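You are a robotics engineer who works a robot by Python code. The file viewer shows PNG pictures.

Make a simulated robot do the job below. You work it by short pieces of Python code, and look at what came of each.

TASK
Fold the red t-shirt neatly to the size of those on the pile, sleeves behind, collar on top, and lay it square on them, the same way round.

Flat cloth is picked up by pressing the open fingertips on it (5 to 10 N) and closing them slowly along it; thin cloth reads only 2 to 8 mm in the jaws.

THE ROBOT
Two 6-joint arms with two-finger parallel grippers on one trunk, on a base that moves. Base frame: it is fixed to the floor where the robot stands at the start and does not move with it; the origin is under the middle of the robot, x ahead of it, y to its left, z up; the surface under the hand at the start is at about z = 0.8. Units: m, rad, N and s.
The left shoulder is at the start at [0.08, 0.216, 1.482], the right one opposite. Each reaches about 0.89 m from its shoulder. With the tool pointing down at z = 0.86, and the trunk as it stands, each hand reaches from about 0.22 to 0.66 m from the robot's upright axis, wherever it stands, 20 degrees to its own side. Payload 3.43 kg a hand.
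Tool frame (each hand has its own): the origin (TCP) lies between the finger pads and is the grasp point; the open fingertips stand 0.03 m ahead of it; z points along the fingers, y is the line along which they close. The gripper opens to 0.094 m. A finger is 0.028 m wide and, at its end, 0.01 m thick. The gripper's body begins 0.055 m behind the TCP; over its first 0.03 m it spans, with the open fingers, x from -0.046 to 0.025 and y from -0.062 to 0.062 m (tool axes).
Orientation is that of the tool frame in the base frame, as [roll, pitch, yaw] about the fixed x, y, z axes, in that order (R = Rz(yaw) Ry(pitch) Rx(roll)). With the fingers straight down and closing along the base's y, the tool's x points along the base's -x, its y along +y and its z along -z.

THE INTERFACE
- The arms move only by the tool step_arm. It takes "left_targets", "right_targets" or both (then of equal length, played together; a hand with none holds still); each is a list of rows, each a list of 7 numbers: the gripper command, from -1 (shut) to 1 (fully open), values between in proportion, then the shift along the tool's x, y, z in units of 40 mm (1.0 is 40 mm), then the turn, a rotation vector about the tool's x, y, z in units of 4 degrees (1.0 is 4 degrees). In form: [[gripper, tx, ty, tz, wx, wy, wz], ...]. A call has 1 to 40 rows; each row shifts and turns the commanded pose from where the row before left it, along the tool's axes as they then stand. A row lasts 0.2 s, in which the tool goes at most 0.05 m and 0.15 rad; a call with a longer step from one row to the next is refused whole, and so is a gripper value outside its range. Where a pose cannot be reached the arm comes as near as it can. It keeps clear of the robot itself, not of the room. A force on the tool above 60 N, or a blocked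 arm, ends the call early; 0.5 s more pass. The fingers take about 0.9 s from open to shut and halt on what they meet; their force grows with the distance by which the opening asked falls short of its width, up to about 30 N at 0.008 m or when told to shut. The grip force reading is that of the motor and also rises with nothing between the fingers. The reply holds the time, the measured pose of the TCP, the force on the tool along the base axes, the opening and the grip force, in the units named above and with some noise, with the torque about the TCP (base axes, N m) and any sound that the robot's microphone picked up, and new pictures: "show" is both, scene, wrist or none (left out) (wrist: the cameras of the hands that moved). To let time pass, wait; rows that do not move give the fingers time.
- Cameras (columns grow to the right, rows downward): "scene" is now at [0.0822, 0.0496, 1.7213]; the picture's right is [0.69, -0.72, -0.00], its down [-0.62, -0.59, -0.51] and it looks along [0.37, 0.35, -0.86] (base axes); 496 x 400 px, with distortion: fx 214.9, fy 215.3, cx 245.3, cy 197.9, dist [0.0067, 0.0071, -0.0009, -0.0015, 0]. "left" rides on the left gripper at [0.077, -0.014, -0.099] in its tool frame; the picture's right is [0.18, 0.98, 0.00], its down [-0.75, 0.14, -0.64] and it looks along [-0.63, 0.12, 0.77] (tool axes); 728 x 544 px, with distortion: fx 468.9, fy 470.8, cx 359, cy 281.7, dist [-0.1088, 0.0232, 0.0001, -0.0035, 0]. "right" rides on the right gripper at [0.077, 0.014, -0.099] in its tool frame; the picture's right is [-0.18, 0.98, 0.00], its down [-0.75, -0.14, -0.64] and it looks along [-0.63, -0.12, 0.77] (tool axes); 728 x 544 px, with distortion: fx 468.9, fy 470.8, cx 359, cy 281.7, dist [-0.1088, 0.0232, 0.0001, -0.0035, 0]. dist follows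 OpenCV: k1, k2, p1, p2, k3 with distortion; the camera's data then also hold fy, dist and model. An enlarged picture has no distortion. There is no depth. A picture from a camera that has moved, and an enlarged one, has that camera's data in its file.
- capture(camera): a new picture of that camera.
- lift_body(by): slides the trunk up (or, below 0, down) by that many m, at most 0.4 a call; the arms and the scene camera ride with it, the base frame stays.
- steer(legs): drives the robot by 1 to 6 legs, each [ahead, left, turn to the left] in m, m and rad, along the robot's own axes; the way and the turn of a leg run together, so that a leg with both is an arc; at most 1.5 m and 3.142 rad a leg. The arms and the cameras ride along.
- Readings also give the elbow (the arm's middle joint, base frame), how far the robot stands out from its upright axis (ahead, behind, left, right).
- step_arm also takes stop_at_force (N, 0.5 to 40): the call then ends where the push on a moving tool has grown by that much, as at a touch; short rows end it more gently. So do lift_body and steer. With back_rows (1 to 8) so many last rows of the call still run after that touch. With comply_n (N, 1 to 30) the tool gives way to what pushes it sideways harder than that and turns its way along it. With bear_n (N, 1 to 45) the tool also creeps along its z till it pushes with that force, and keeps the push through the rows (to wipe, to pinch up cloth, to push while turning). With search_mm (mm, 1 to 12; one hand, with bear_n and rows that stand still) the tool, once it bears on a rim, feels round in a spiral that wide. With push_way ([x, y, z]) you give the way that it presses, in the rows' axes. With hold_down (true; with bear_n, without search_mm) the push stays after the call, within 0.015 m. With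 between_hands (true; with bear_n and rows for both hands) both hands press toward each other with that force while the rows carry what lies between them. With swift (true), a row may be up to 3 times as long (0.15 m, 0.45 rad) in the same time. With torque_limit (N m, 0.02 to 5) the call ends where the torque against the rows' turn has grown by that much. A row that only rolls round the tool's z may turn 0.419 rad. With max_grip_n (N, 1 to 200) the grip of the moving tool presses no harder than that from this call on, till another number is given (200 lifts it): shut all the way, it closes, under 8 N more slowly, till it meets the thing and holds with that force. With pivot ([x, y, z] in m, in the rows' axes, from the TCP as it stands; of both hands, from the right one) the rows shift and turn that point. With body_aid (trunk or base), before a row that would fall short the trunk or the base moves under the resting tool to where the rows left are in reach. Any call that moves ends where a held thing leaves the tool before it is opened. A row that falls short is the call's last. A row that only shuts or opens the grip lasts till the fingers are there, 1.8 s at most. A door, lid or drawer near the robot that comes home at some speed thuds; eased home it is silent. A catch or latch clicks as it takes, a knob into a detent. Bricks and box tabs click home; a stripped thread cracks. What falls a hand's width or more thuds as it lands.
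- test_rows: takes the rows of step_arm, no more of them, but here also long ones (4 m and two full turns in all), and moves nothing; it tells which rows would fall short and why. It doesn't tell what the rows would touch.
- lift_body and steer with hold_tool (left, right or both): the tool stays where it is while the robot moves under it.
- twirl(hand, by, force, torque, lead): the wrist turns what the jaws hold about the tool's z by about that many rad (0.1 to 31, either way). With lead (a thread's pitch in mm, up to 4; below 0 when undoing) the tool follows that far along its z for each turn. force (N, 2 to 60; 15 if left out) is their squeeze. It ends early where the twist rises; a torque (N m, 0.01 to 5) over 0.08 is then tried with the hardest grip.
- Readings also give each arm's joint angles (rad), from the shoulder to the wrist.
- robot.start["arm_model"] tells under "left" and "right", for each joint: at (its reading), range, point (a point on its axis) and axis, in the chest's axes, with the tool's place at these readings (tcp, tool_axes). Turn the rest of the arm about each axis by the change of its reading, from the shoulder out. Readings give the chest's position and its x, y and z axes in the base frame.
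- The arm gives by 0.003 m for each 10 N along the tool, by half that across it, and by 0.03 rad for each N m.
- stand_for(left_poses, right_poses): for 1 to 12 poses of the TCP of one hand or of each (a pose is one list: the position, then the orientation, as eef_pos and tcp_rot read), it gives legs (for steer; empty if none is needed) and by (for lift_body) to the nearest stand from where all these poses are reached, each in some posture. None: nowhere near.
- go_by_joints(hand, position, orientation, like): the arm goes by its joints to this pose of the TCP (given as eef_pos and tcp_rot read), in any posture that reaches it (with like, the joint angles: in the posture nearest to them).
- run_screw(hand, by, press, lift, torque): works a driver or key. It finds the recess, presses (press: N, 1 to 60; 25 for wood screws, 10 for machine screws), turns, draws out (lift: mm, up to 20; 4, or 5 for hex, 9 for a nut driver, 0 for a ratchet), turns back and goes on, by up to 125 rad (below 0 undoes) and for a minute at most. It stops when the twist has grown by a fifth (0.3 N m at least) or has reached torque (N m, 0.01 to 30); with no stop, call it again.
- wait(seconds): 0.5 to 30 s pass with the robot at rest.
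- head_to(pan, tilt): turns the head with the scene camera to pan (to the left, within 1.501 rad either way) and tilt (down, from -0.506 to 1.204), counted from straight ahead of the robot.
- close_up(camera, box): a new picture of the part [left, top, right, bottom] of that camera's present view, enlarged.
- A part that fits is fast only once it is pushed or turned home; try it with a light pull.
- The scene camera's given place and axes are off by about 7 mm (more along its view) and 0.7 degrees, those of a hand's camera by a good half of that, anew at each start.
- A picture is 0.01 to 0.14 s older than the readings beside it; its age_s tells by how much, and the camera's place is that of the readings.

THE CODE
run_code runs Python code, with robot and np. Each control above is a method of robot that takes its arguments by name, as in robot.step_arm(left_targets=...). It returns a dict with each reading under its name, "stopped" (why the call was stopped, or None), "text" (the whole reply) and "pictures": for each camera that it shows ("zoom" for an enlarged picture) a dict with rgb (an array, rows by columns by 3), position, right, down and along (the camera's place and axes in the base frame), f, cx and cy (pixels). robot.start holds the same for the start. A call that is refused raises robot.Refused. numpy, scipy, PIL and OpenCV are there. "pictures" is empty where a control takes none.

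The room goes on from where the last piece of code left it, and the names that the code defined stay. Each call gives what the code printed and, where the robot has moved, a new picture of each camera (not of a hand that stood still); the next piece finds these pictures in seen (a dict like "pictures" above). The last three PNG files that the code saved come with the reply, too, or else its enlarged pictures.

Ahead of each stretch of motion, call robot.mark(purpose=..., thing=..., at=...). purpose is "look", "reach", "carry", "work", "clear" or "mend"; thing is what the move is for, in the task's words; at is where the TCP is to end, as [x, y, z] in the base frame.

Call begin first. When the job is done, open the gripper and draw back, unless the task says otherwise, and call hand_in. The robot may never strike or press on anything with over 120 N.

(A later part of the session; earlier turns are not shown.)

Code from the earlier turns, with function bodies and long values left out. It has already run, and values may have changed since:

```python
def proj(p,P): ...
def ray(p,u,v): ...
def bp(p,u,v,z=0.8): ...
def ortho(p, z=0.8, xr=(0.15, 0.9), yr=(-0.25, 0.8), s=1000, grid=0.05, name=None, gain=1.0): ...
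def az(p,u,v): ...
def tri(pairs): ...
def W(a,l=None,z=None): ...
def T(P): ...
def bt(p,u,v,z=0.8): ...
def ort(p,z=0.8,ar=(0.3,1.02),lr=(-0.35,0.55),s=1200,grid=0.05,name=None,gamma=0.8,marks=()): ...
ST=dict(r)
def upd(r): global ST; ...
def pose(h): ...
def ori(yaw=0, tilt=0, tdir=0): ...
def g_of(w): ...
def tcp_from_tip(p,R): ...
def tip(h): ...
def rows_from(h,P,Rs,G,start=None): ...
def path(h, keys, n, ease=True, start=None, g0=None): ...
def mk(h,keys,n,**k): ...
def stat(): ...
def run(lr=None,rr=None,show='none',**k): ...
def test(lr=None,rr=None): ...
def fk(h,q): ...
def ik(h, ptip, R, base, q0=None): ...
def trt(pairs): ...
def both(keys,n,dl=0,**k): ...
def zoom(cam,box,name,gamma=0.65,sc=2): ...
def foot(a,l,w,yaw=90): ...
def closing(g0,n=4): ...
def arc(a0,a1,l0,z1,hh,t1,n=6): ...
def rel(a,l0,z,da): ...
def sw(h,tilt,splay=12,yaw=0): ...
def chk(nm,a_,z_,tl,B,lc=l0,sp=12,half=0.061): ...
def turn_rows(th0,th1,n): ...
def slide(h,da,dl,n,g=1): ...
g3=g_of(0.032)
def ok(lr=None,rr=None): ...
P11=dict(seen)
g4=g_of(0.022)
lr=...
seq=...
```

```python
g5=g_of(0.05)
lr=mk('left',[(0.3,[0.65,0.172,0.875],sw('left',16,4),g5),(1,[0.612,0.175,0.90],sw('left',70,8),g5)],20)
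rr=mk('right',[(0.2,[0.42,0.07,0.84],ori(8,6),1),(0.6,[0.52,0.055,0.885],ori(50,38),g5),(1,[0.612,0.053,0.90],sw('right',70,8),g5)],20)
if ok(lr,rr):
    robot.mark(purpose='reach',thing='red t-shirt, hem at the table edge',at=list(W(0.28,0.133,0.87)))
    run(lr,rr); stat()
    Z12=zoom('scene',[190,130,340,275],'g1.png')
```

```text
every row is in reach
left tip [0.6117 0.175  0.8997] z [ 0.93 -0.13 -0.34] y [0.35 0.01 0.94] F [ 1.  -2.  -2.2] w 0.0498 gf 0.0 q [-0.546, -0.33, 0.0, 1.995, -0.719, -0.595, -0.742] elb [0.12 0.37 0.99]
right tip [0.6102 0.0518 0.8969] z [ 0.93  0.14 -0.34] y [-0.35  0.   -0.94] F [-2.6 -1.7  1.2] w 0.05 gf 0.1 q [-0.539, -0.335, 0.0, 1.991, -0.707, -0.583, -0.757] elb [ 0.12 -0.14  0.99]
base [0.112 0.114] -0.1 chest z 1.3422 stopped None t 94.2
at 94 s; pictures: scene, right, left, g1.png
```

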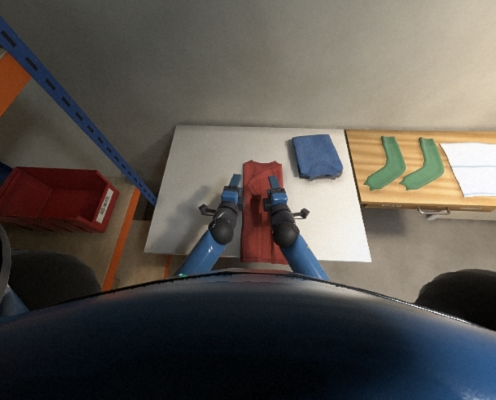

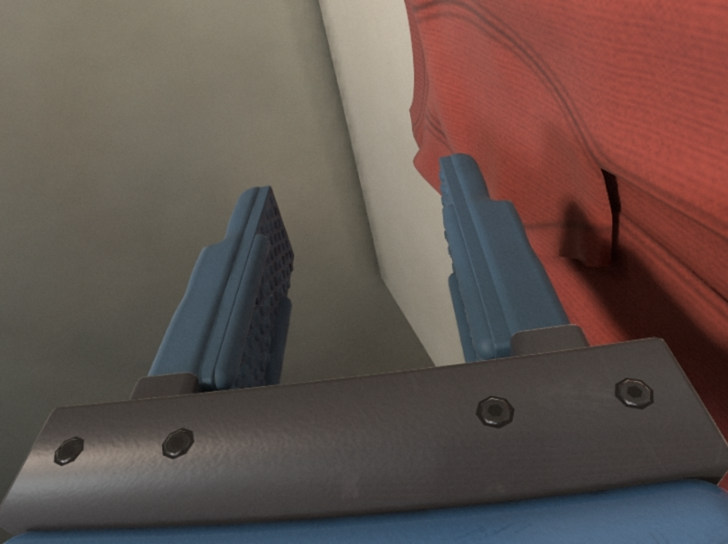

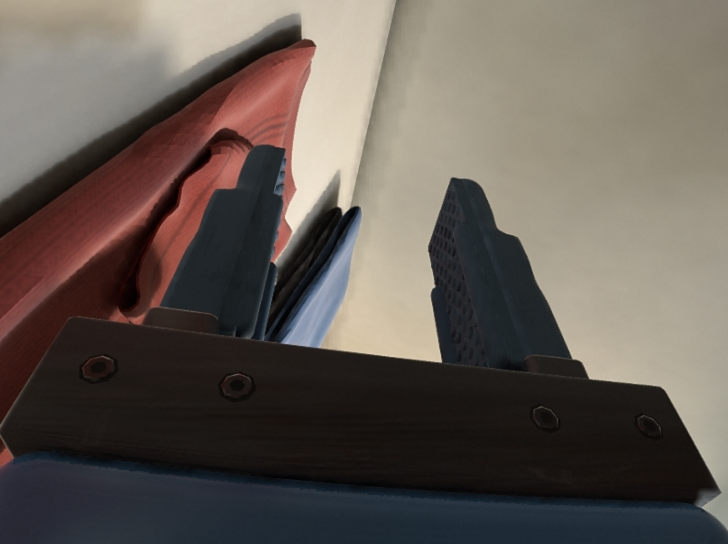

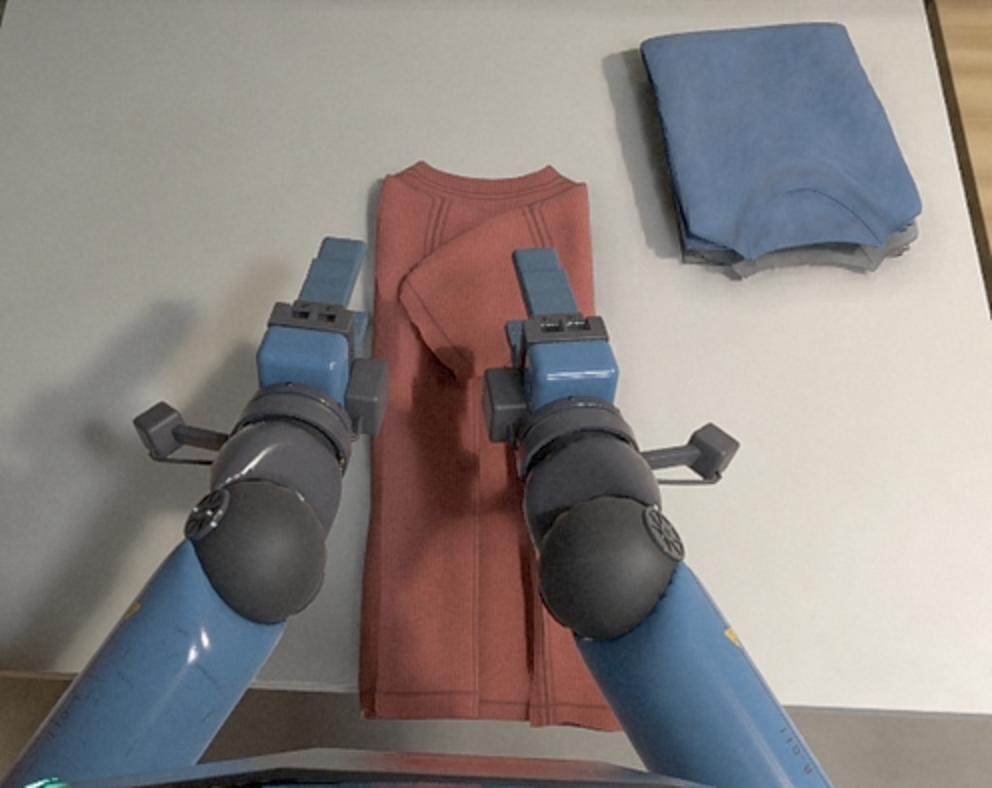

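```python
ort(Z12,z=0.805,name='o1.png',ar=(0.3,0.95),lr=(-0.3,0.25),s=1500)
robot.mark(purpose='reach',thing='red t-shirt, hem at the table edge',at=list(W(0.282,0.133,0.868)))
upd(robot.steer(legs=[[-0.302,-0.043,0.0]])); upd(robot.lift_body(by=-0.042)); stat()
Z13=zoom('scene',[180,60,330,210],'g1.png')
```

```text
left tip [0.3127 0.1298 0.8589] z [ 0.93 -0.14 -0.34] y [0.35 0.01 0.94] F [ 1.6 -0.9 -2.6] w 0.0498 gf 0.1 q [-0.545, -0.33, 0.0, 1.995, -0.716, -0.597, -0.745] elb [-0.18  0.33  0.95]
right tip [0.3105 0.0065 0.8559] z [ 0.93  0.13 -0.34] y [-0.34  0.   -0.94] F [ 0.3 -0.7  0.9] w 0.05 gf 0.0 q [-0.541, -0.335, 0.0, 1.99, -0.716, -0.579, -0.749] elb [-0.18 -0.19  0.95]
base [-0.189  0.07 ] -0.3 chest z 1.3006 stopped None t 97.9
at 98 s; pictures: scene, right, left, o1.png, g1.png
```

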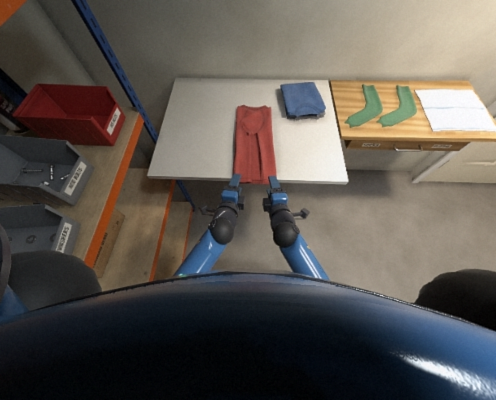

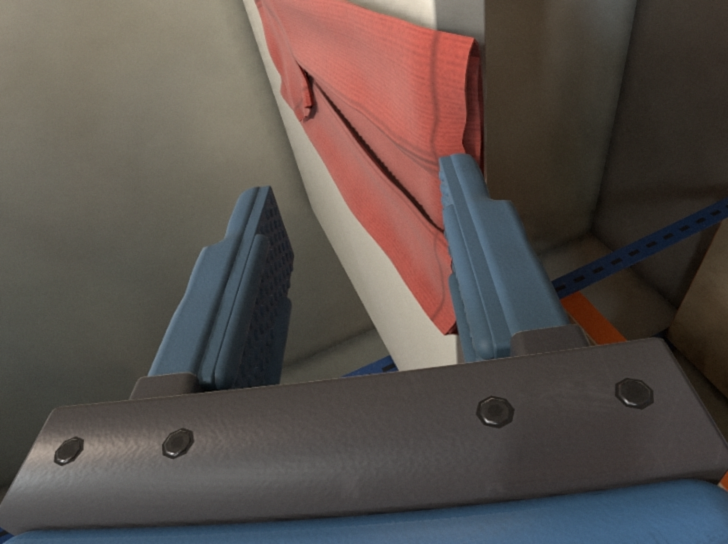

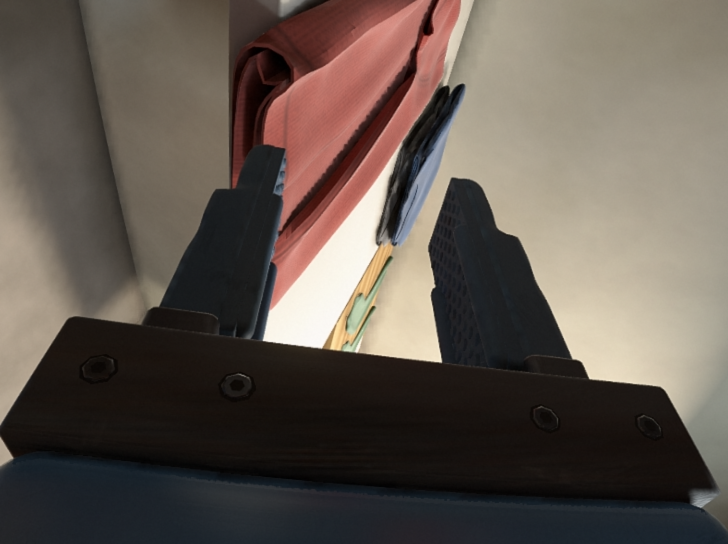

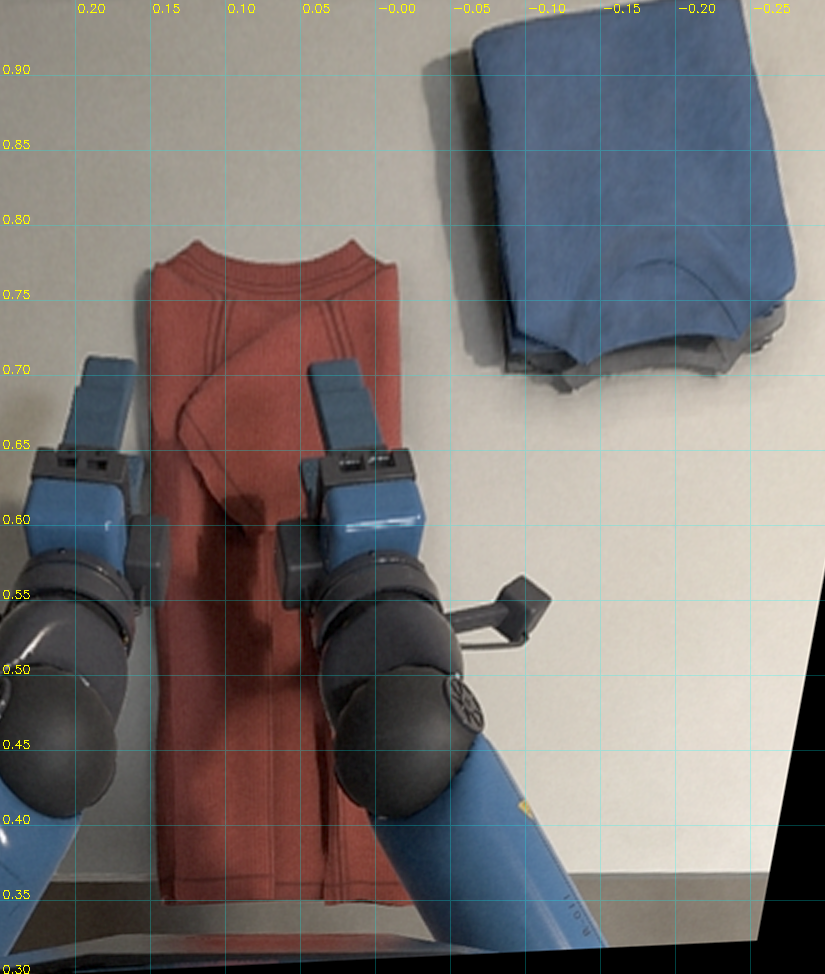

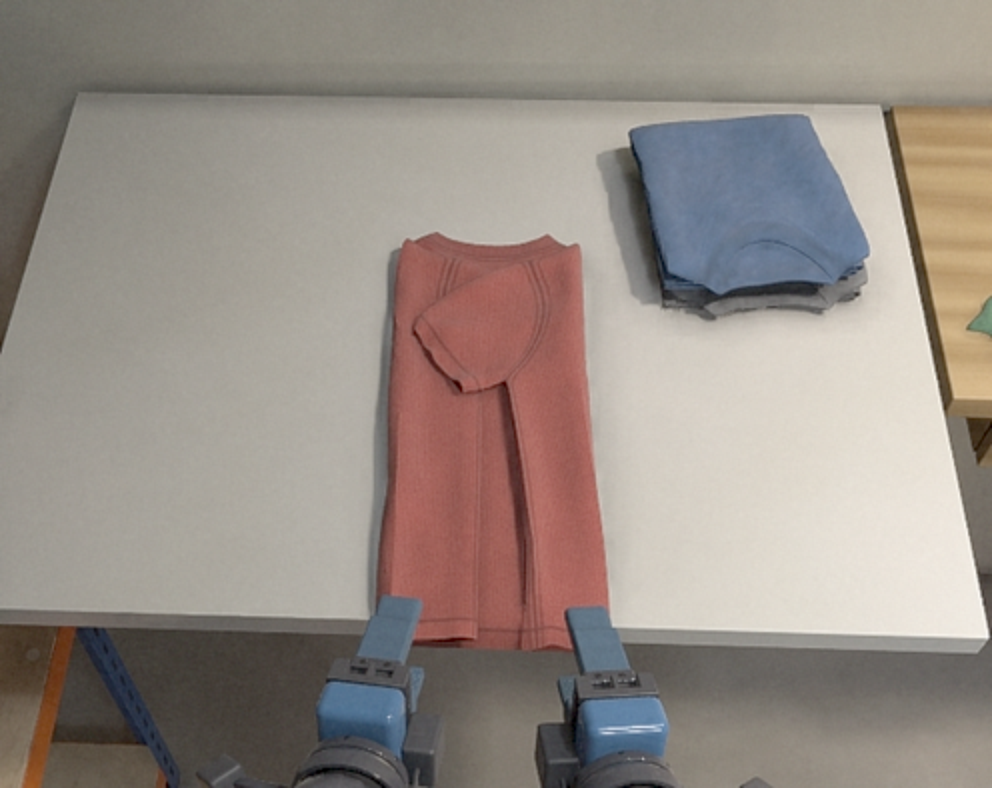

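```python
P13=dict(seen)
zl=zoom('left',[200,0,360,200],'g1.png',gamma=0.55,sc=1.3)
zr=zoom('right',[390,0,530,200],'g2.png',gamma=0.6,sc=1.3)
zs=zoom('scene',[225,160,285,195],'g3.png',sc=2)
for h in ('left','right'): print(h,T(P13[h]['position']))
```

```text
left [0.19837972 0.22413027 0.886     ]
right [ 0.19415505 -0.08782287  0.8829    ]
at 98 s; pictures: g1.png, g2.png, g3.png
```

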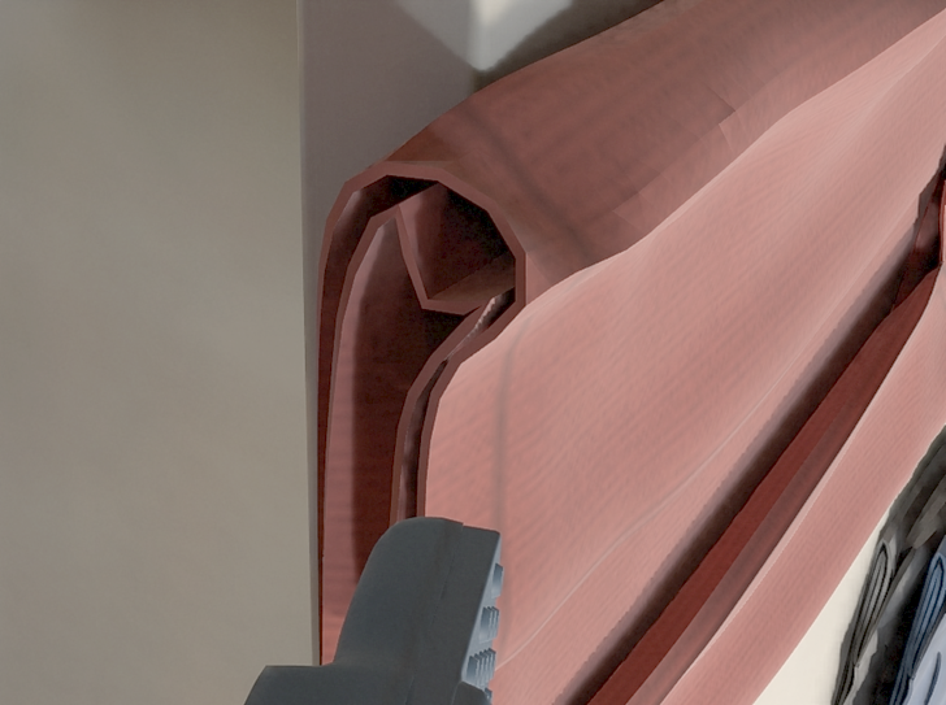

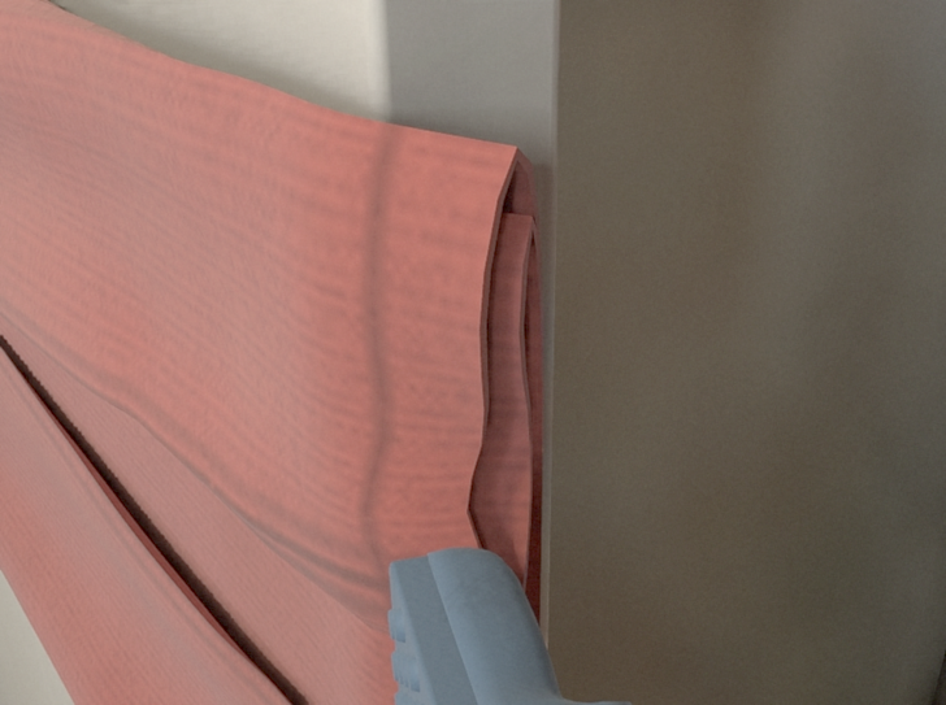

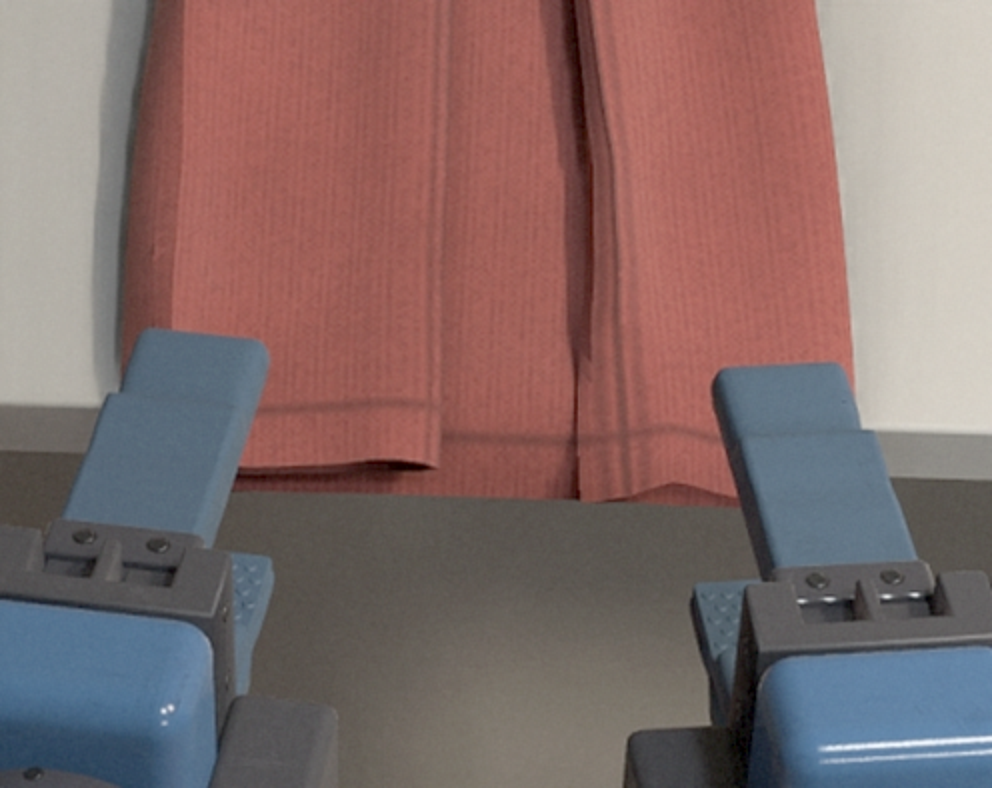

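```python
print('edge L',bt(zl,473/1.3,30/1.3),'edge R',bt(zr,385/1.3,30/1.3),bt(zr,388/1.3,110/1.3))
def ba(p,u,v,a):
    o=T(p['position']); d=T(ray(p,u,v)); return (o+d*(a-o[0])/d[0]).round(4)
print('bottom',ba(zl,300/1.3,30/1.3,0.363),ba(zr,558/1.3,30/1.3,0.362))
for a_ in (0.34,0.345):
    print(a_,'L low',ba(zl,322/1.3,300/1.3,a_),'L nose',ba(zl,400/1.3,162/1.3,a_),'L top',ba(zl,525/1.3,280/1.3,a_),'R corner',ba(zr,515/1.3,147/1.3,a_),'R low',ba(zr,541/1.3,350/1.3,a_),'R top',ba(zr,470/1.3,510/1.3,a_))
print('flap2 inner corner',trt([(zs,580/2,498/2),(Z12,532/2,724/2)]))
```

```text
edge L [0.36535766 0.16356767 0.8       ] edge R [ 0.35759979 -0.03065656  0.8       ] [ 0.35796981 -0.02267678  0.8       ]
bottom [0.363  0.1583 0.7802] [ 0.362  -0.023   0.7764]
0.34 L low [0.34   0.1419 0.797 ] L nose [0.34   0.1589 0.806 ] L top [0.34   0.1521 0.8203] R corner [ 0.34   -0.0221  0.7951] R low [0.34   0.0008 0.7918] R top [0.34   0.0176 0.8013]
0.345 L low [0.345  0.139  0.7939] L nose [0.345  0.1566 0.8031] L top [0.345  0.1496 0.818 ] R corner [ 0.345  -0.0198  0.7921] R low [0.345  0.0038 0.7887] R top [0.345  0.0212 0.7985]
flap2 inner corner (array([0.3497, 0.0326, 0.7942]), [array([ 3.2, -0.5]), array([-1.2,  0.1])])
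at 98 s; pictures: none, as the robot has not moved
```

```python
HL,HR=0.133,0.005
lr=mk('left',[(0.65,[0.325,HL,0.809],sw('left',80,8),g5),(1,[0.356,HL,0.803],sw('left',82,8),g5)],12)
rr=mk('right',[(0.65,[0.325,HR,0.809],sw('right',80,8),g5),(1,[0.356,HR,0.803],sw('right',82,8),g5)],12)
if ok(lr,rr):
    robot.mark(purpose='reach',thing='red t-shirt, hem corners',at=list(W(0.327,0.137,0.807)))
    run(lr,rr); stat()
    zs=zoom('scene',[225,160,285,195],'g3.png',sc=1.6)
```

```text
every row is in reach
left tip [0.3565 0.1332 0.8024] z [ 0.98 -0.14 -0.14] y [ 0.15 -0.    0.99] F [ 1.6 -1.4 -2.5] w 0.0498 gf 0.1 q [-0.471, -0.211, 0.0, 1.573, -1.731, -0.339, 0.237] elb [-0.14  0.3   0.94]
right tip [0.3558 0.0045 0.8018] z [ 0.98  0.14 -0.14] y [-0.15  0.   -0.99] F [-1.3 -1.   1.4] w 0.05 gf 0.1 q [-0.461, -0.211, 0.0, 1.571, -1.758, -0.312, 0.265] elb [-0.15 -0.16  0.94]
base [-0.189  0.07 ] -0.3 chest z 1.3005 stopped None t 101.1
at 101 s; pictures: scene, right, left, g3.png
```

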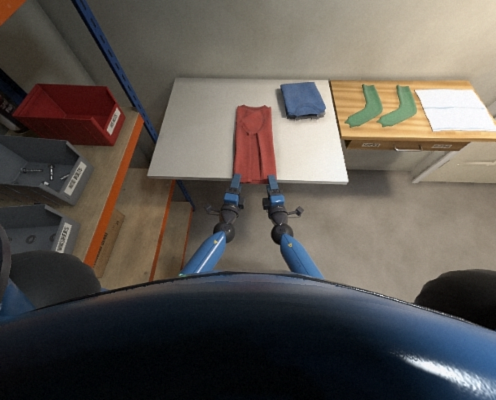

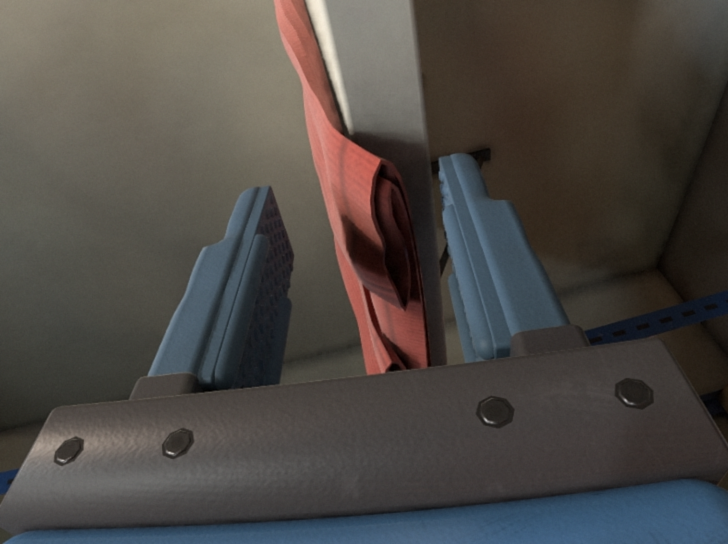

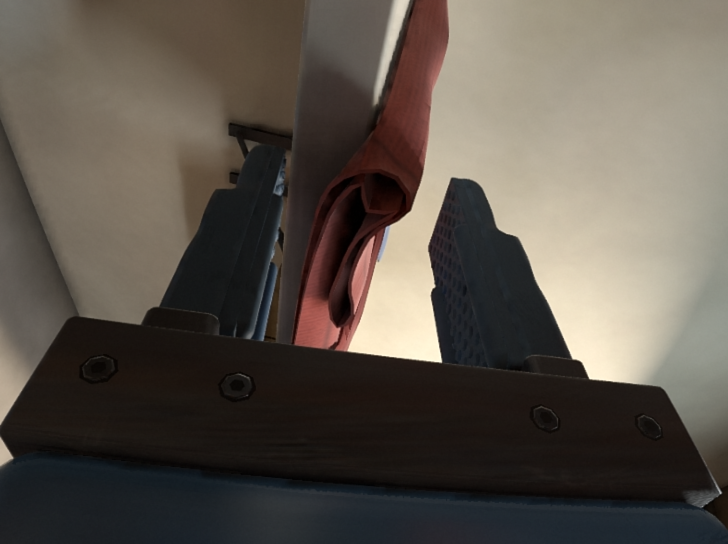

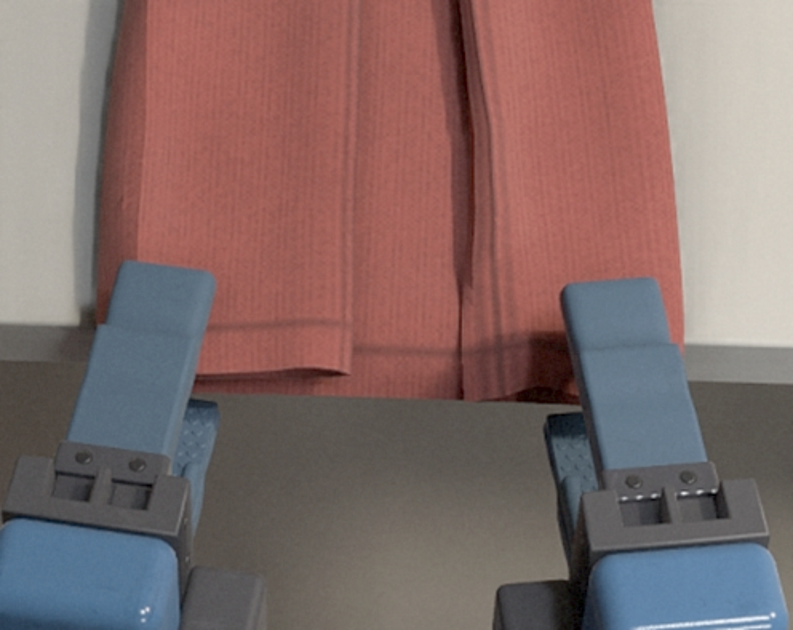

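```python
P14=dict(seen)
zr2=zoom('right',[320,100,480,260],'g1.png',gamma=0.6,sc=1.3)
zl2=zoom('left',[260,100,440,260],'g2.png',gamma=0.5,sc=1.3)
for h in ('left','right'):
    p,R=pose(h); w=ST[h+'_gripper_width']
    print(h,T(P14[h]['position']).round(4),[proj(P14[h],W(p+R.apply([0.014,y,0.03]))).round(0) for y in (-w/2,w/2)])
```

```text
left [0.2393 0.2277 0.806 ] [array([282., 159.]), array([444., 187.])]
right [ 0.2373 -0.0909  0.8047] [array([273., 185.]), array([434., 157.])]
at 101 s; pictures: g1.png, g2.png
```

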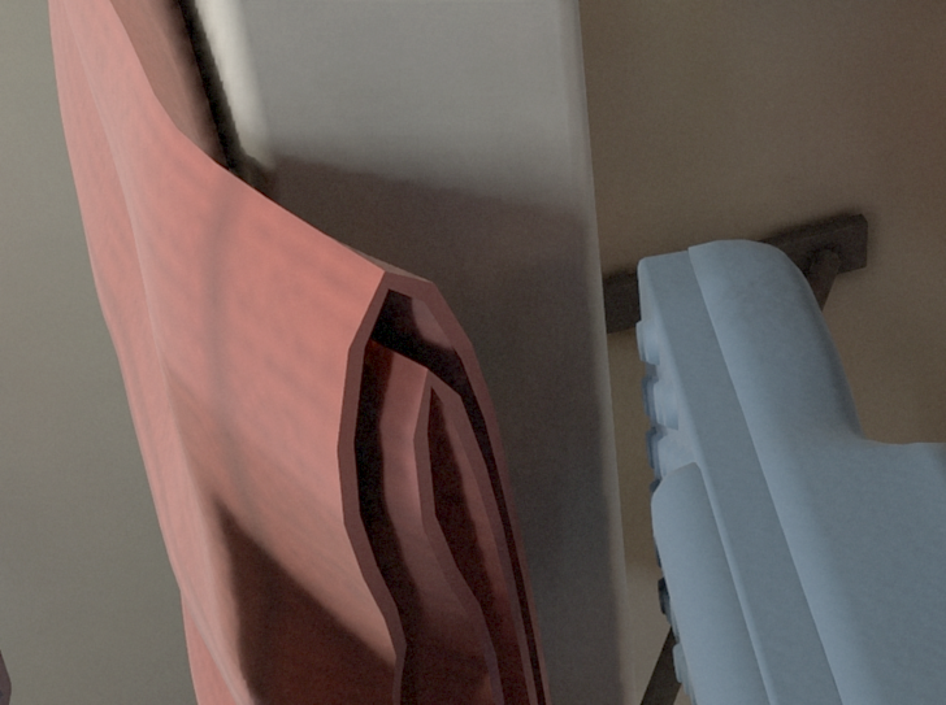

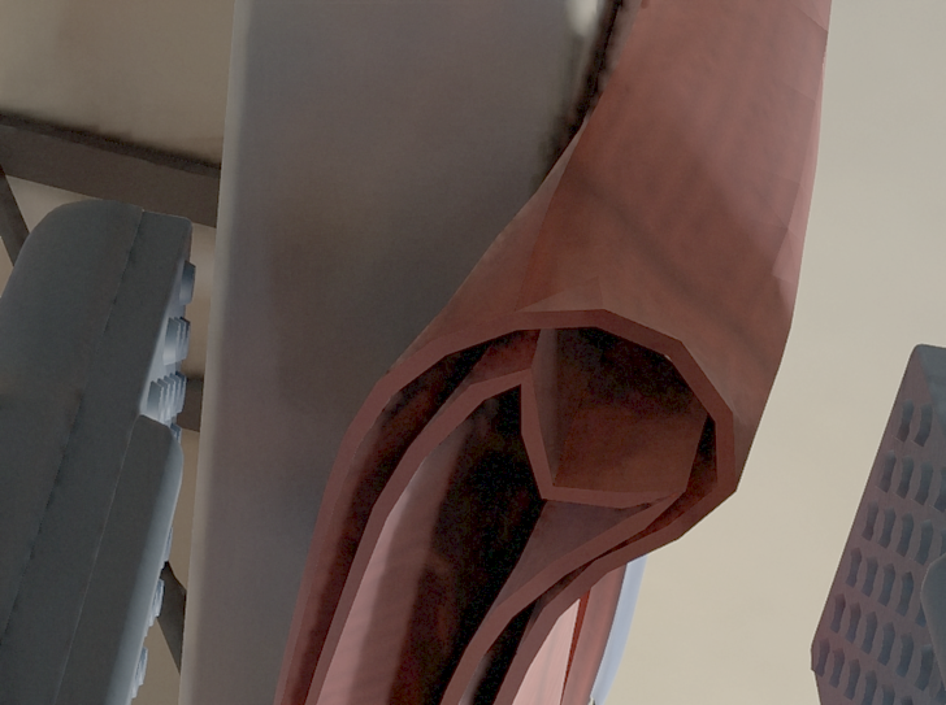

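```python
s=1.3
print('R corner',trt([(zr,515/s,147/s),(zr2,385/s,268/s)]))
print('R inner corner',trt([(zr,532/s,215/s),(zr2,428/s,370/s)]))
print('L kink',trt([(zl,423/s,308/s),(zl2,545/s,497/s)]))
print('L inner corner',trt([(zl,399/s,207/s),(zl2,528/s,372/s)]))
def line_az(p,u,v):
    o=T(p['position']); d=T(ray(p,u,v)); return o[[0,2]],d[[0,2]]
def cross(l1,l2):
    t=np.linalg.solve(np.c_[l1[1],-l2[1]],l2[0]-l1[0]); return (l1[0]+t[0]*l1[1]).round(4)
print('bottom edge R',cross(line_az(zr,558/s,30/s),line_az(zr2,590/s,100/s)),'L',cross(line_az(zl,300/s,30/s),line_az(zl2,228/s,100/s)))
print('top edge R',cross(line_az(zr,385/s,30/s),line_az(zr2,247/s,60/s)),'L',cross(line_az(zl,473/s,30/s),line_az(zl2,572/s,15/s)))
print('hem low R',cross(line_az(zr,541/s,400/s),line_az(zr2,530/s,580/s)),'L',cross(line_az(zl,318/s,400/s),line_az(zl2,290/s,640/s)))
```

```text
R corner (array([ 0.3423, -0.0211,  0.7938]), [array([-0.4, -0.5]), array([0.6, 0.9])])
R inner corner (array([ 0.3411, -0.014 ,  0.7924]), [array([0. , 0.2]), array([-0.2, -0.3])])
L kink (array([0.3467, 0.1418, 0.8055]), [array([ 1.1, -1.1]), array([-1.5,  2.2])])
L inner corner (array([0.3461, 0.1518, 0.8026]), [array([ 0.7, -0.6]), array([-0.9,  1.4])])
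bottom edge R [0.3631 0.7756] L [0.3675 0.7773]
top edge R [0.3608 0.7984] L [0.366  0.7997]
hem low R [0.3482 0.7866] L [0.3513 0.7893]
at 101 s; pictures: none, as the robot has not moved
```

```python
robot.mark(purpose='work',thing='red t-shirt, grip the hem',at=list(W(0.33,0.137,0.807)))
def grip_rows(h,l_,a_,z_):
    rw=mk(h,[(1,[a_,l_,z_],sw(h,82,8),g5)],2,ease=False)
    return rw+[[g_of(0.02),0,0,0,0,0,0],[-1,0,0,0,0,0,0],[-1,0,0,0,0,0,0]]
run(grip_rows('left',HL,0.360,0.803),grip_rows('right',HR,0.3585,0.803)); stat()
zs=zoom('scene',[225,160,285,195],'g3.png',sc=1.6)
```

```text
left tip [0.3599 0.133  0.8029] z [ 0.98 -0.14 -0.13] y [0.14 0.01 0.99] F [ 1.6 -1.7 -1.7] w 0.0048 gf 29.7 q [-0.466, -0.201, 0.0, 1.559, -1.78, -0.335, 0.293] elb [-0.14  0.3   0.94]
right tip [0.3588 0.0046 0.8033] z [ 0.98  0.13 -0.14] y [-0.14 -0.   -0.99] F [-0.5 -1.3  0. ] w 0.0041 gf 30.0 q [-0.464, -0.202, 0.0, 1.564, -1.765, -0.326, 0.265] elb [-0.14 -0.16  0.94]
base [-0.189  0.07 ] -0.3 chest z 1.3005 stopped None t 103.9
at 104 s; pictures: scene, right, left, g3.png
```

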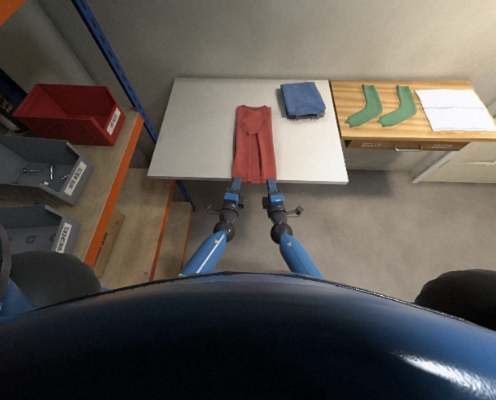

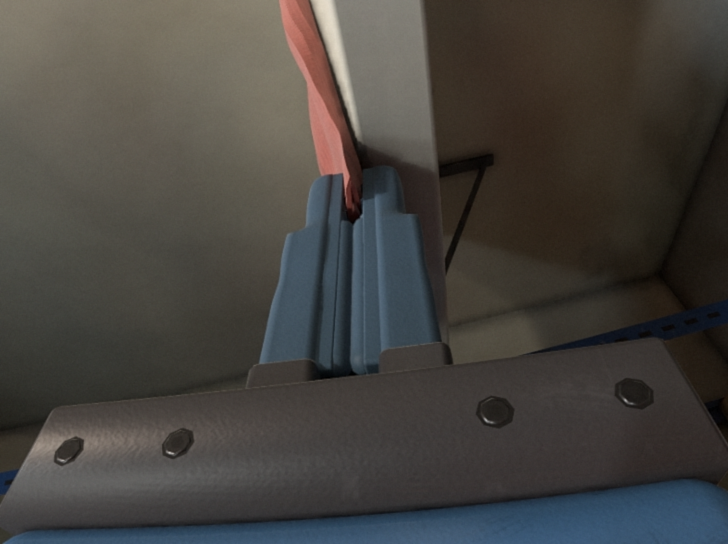

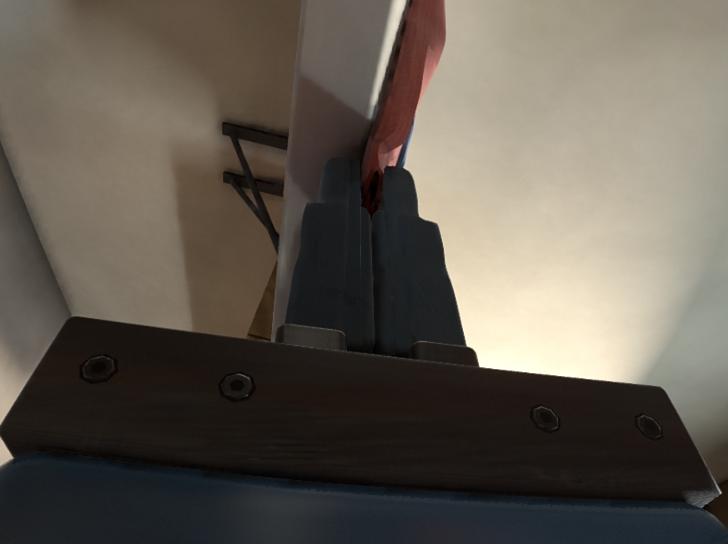

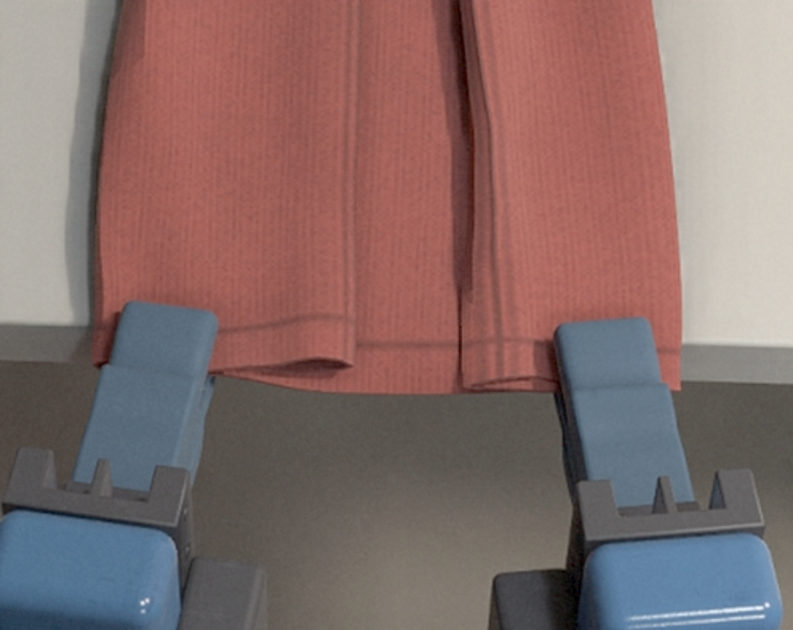

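```python
def pair(keys,n,hl=None,hr=None,**k):
    hl=HL if hl is None else hl; hr=HR if hr is None else hr
    return (mk('left',[(s,[a,hl,z],sw('left',t,8),g) for s,a,z,t,g in keys],n,**k),mk('right',[(s,[a,hr,z],sw('right',t,8),g) for s,a,z,t,g in keys],n,**k))
lr,rr=pair([(0.45,0.30,0.87,70,-1),(1,0.245,0.975,56,-1)],20)
if ok(lr,rr):
    robot.mark(purpose='work',thing='red t-shirt, fold the hem up to the collar',at=list(W(0.22,0.137,0.992)))
    run(lr,rr); stat()
    zs=zoom('scene',[195,100,315,210],'g1.png',sc=2); ort(zs,z=0.803,name='o1.png',ar=(0.3,0.75),lr=(-0.15,0.25),s=2000,grid=0.02)
```

```text
every row is in reach
left tip [0.2448 0.1329 0.9751] z [ 0.82 -0.14 -0.55] y [0.55 0.   0.83] F [ 1.3 -1.4 -2.3] w 0.0048 gf 30.0 q [-0.642, -0.316, 0.0, 2.525, -0.41, -1.299, -1.086] elb [-0.17  0.33  0.94]
right tip [0.2439 0.0041 0.9747] z [ 0.82  0.14 -0.55] y [-0.55 -0.   -0.83] F [-0.1 -0.8 -1.6] w 0.0041 gf 30.1 q [-0.628, -0.323, 0.0, 2.529, -0.389, -1.286, -1.103] elb [-0.18 -0.19  0.94]
base [-0.189  0.07 ] -0.3 chest z 1.3005 stopped None t 108.2
at 108 s; pictures: scene, right, left, g1.png, o1.png
```

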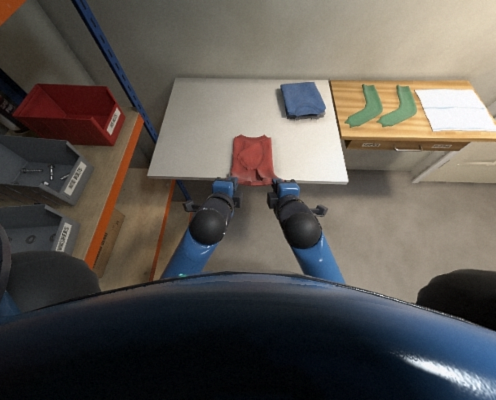

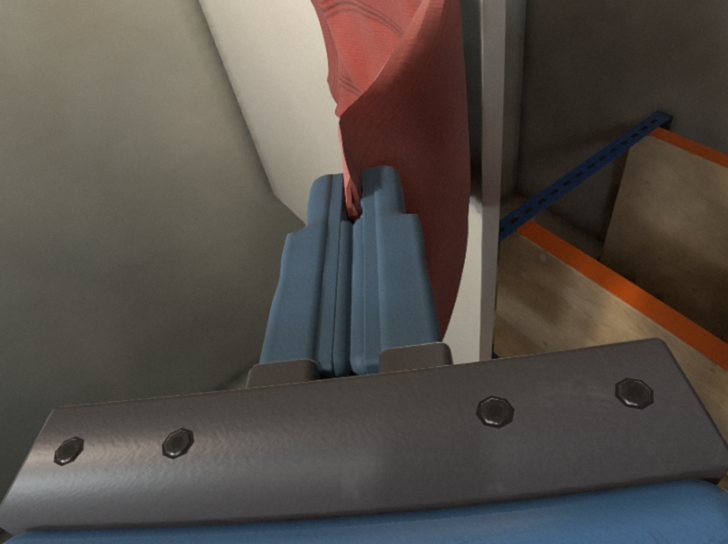

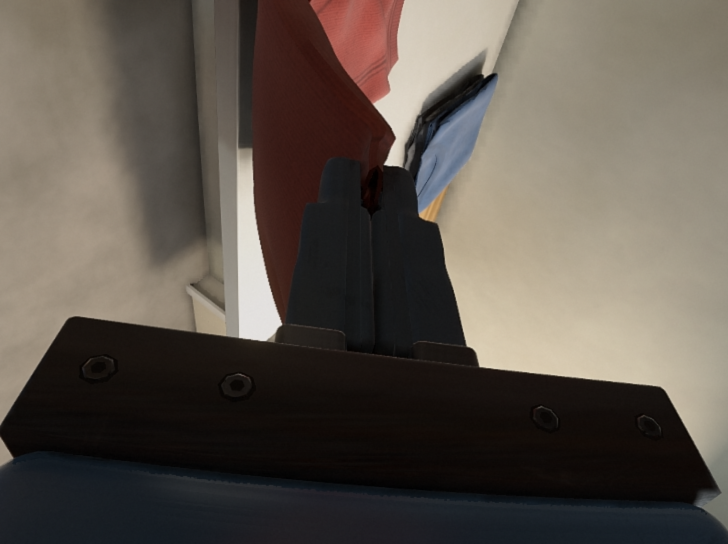

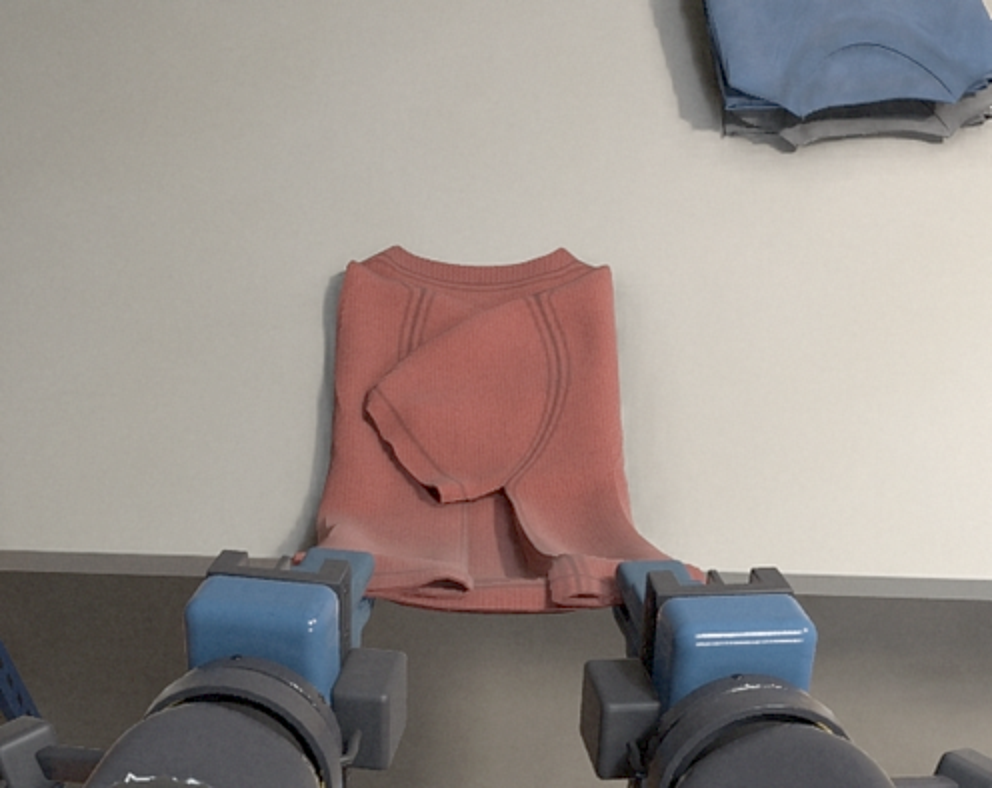

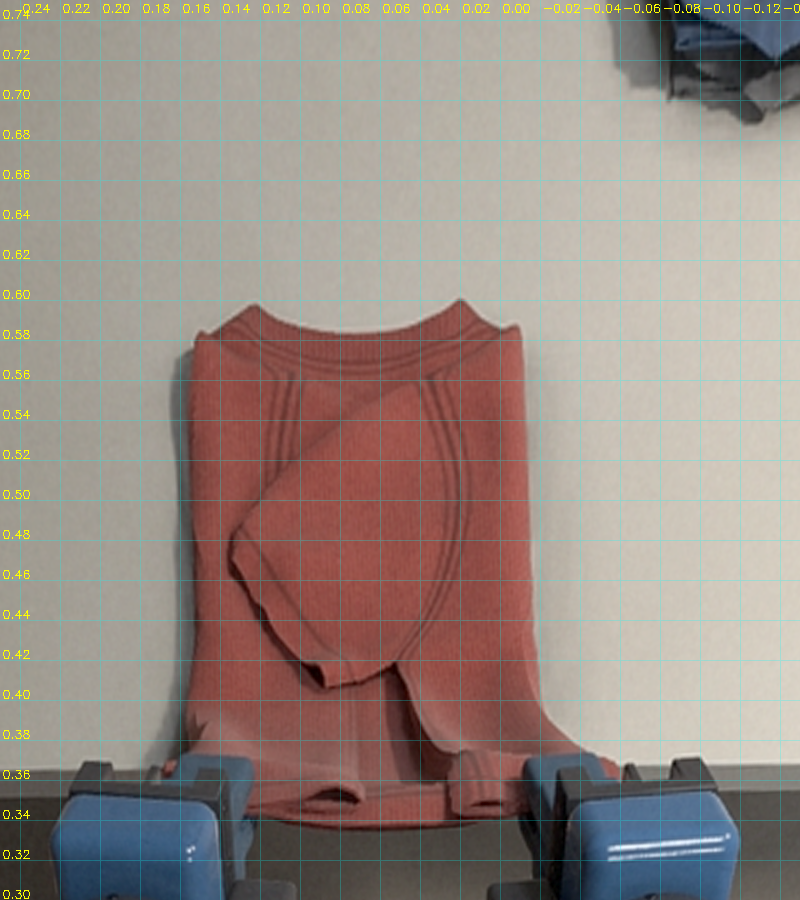

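```python
for a_,z_,t_ in [(0.225,1.0,70),(0.215,0.99,70),(0.20,0.975,62),(0.205,0.98,68),(0.235,1.01,75),(0.19,0.96,50)]:
    lr,rr=pair([(1,a_,z_,t_,-1)],6); print(a_,z_,t_); ok(lr,rr)
    q,e,pts=ik('left',[a_,HL,z_],sw('left',t_,8),(-0.189,0.07,0,1.3005),q0=ST['left_joint angles']); print('   ',q.round(2),round(e,4),pts[3].round(2))
```

```text
0.225 1.0 70
every row is in reach
    [-0.8  -0.47  0.    2.54 -0.72 -1.05 -0.86] 0.0 [-0.2   0.38  0.96]
0.215 0.99 70
every row is in reach
    [-0.85 -0.5   0.    2.52 -0.78 -1.05 -0.78] 0.0 [-0.2   0.39  0.97]
0.2 0.975 62
every row is in reach
    [-0.86 -0.49  0.    2.56 -0.66 -1.19 -0.85] 0.0 [-0.2   0.39  0.96]
0.205 0.98 68
every row is in reach
    [-0.88 -0.52  0.    2.52 -0.78 -1.08 -0.75] 0.0 [-0.2   0.4   0.97]
0.235 1.01 75
every row is in reach
    [-0.79 -0.47  0.    2.51 -0.79 -0.96 -0.82] 0.0 [-0.2   0.38  0.96]
0.19 0.96 50
left hand would fall short: row 4, 5 (row 4: joint 3 at its end (1 is at the shoulder); short by 0.013 m and 0.017 rad; the last pose is in reach with the trunk moved by 0.05 m; with body_aid the robot looks for a place from which the rows are in reach)
right hand would fall short: row 4, 5 (row 4: joint 3 at its end (1 is at the shoulder); short by 0.013 m and 0.017 rad; the last pose is in reach with the trunk moved by 0.05 m; with body_aid the robot looks for a place from which the rows are in reach)
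    [-0.81 -0.4   0.    2.57 -0.5  -1.41 -0.94] 0.0105 [-0.18  0.36  0.95]
at 108 s; pictures: scene
```

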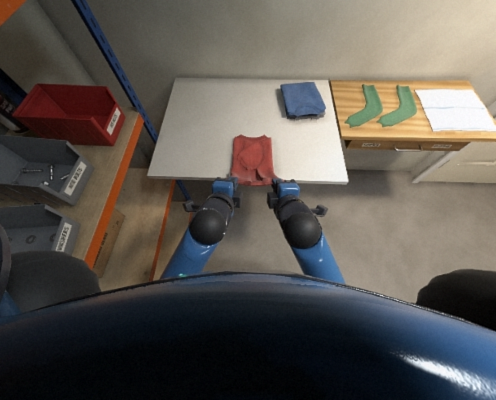

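```python
lr,rr=pair([(1,0.218,0.993,69,-1)],6)
if ok(lr,rr):
    robot.mark(purpose='work',thing='red t-shirt, fold the hem up to the collar',at=list(W(0.19,0.137,1.004)))
    run(lr,rr); stat()
    zs=zoom('scene',[195,100,315,210],'g1.png',sc=2); ort(zs,z=0.803,name='o1.png',ar=(0.3,0.75),lr=(-0.15,0.25),s=2000,grid=0.02)
```

```text
every row is in reach
left tip [0.2178 0.133  0.9929] z [ 0.92 -0.14 -0.36] y [ 0.36 -0.    0.93] F [ 1.4 -1.9 -3. ] w 0.0048 gf 30.2 q [-0.834, -0.485, 0.0, 2.538, -0.742, -1.079, -0.824] elb [-0.2   0.39  0.96]
right tip [0.2184 0.0054 0.9925] z [ 0.92  0.14 -0.35] y [-0.36  0.   -0.93] F [-1.5 -2.   0.3] w 0.0041 gf 29.9 q [-0.819, -0.489, 0.0, 2.536, -0.723, -1.056, -0.836] elb [-0.2  -0.24  0.96]
base [-0.189  0.07 ] -0.3 chest z 1.3005 stopped None t 110.1
at 110 s; pictures: scene, right, left, g1.png, o1.png
```

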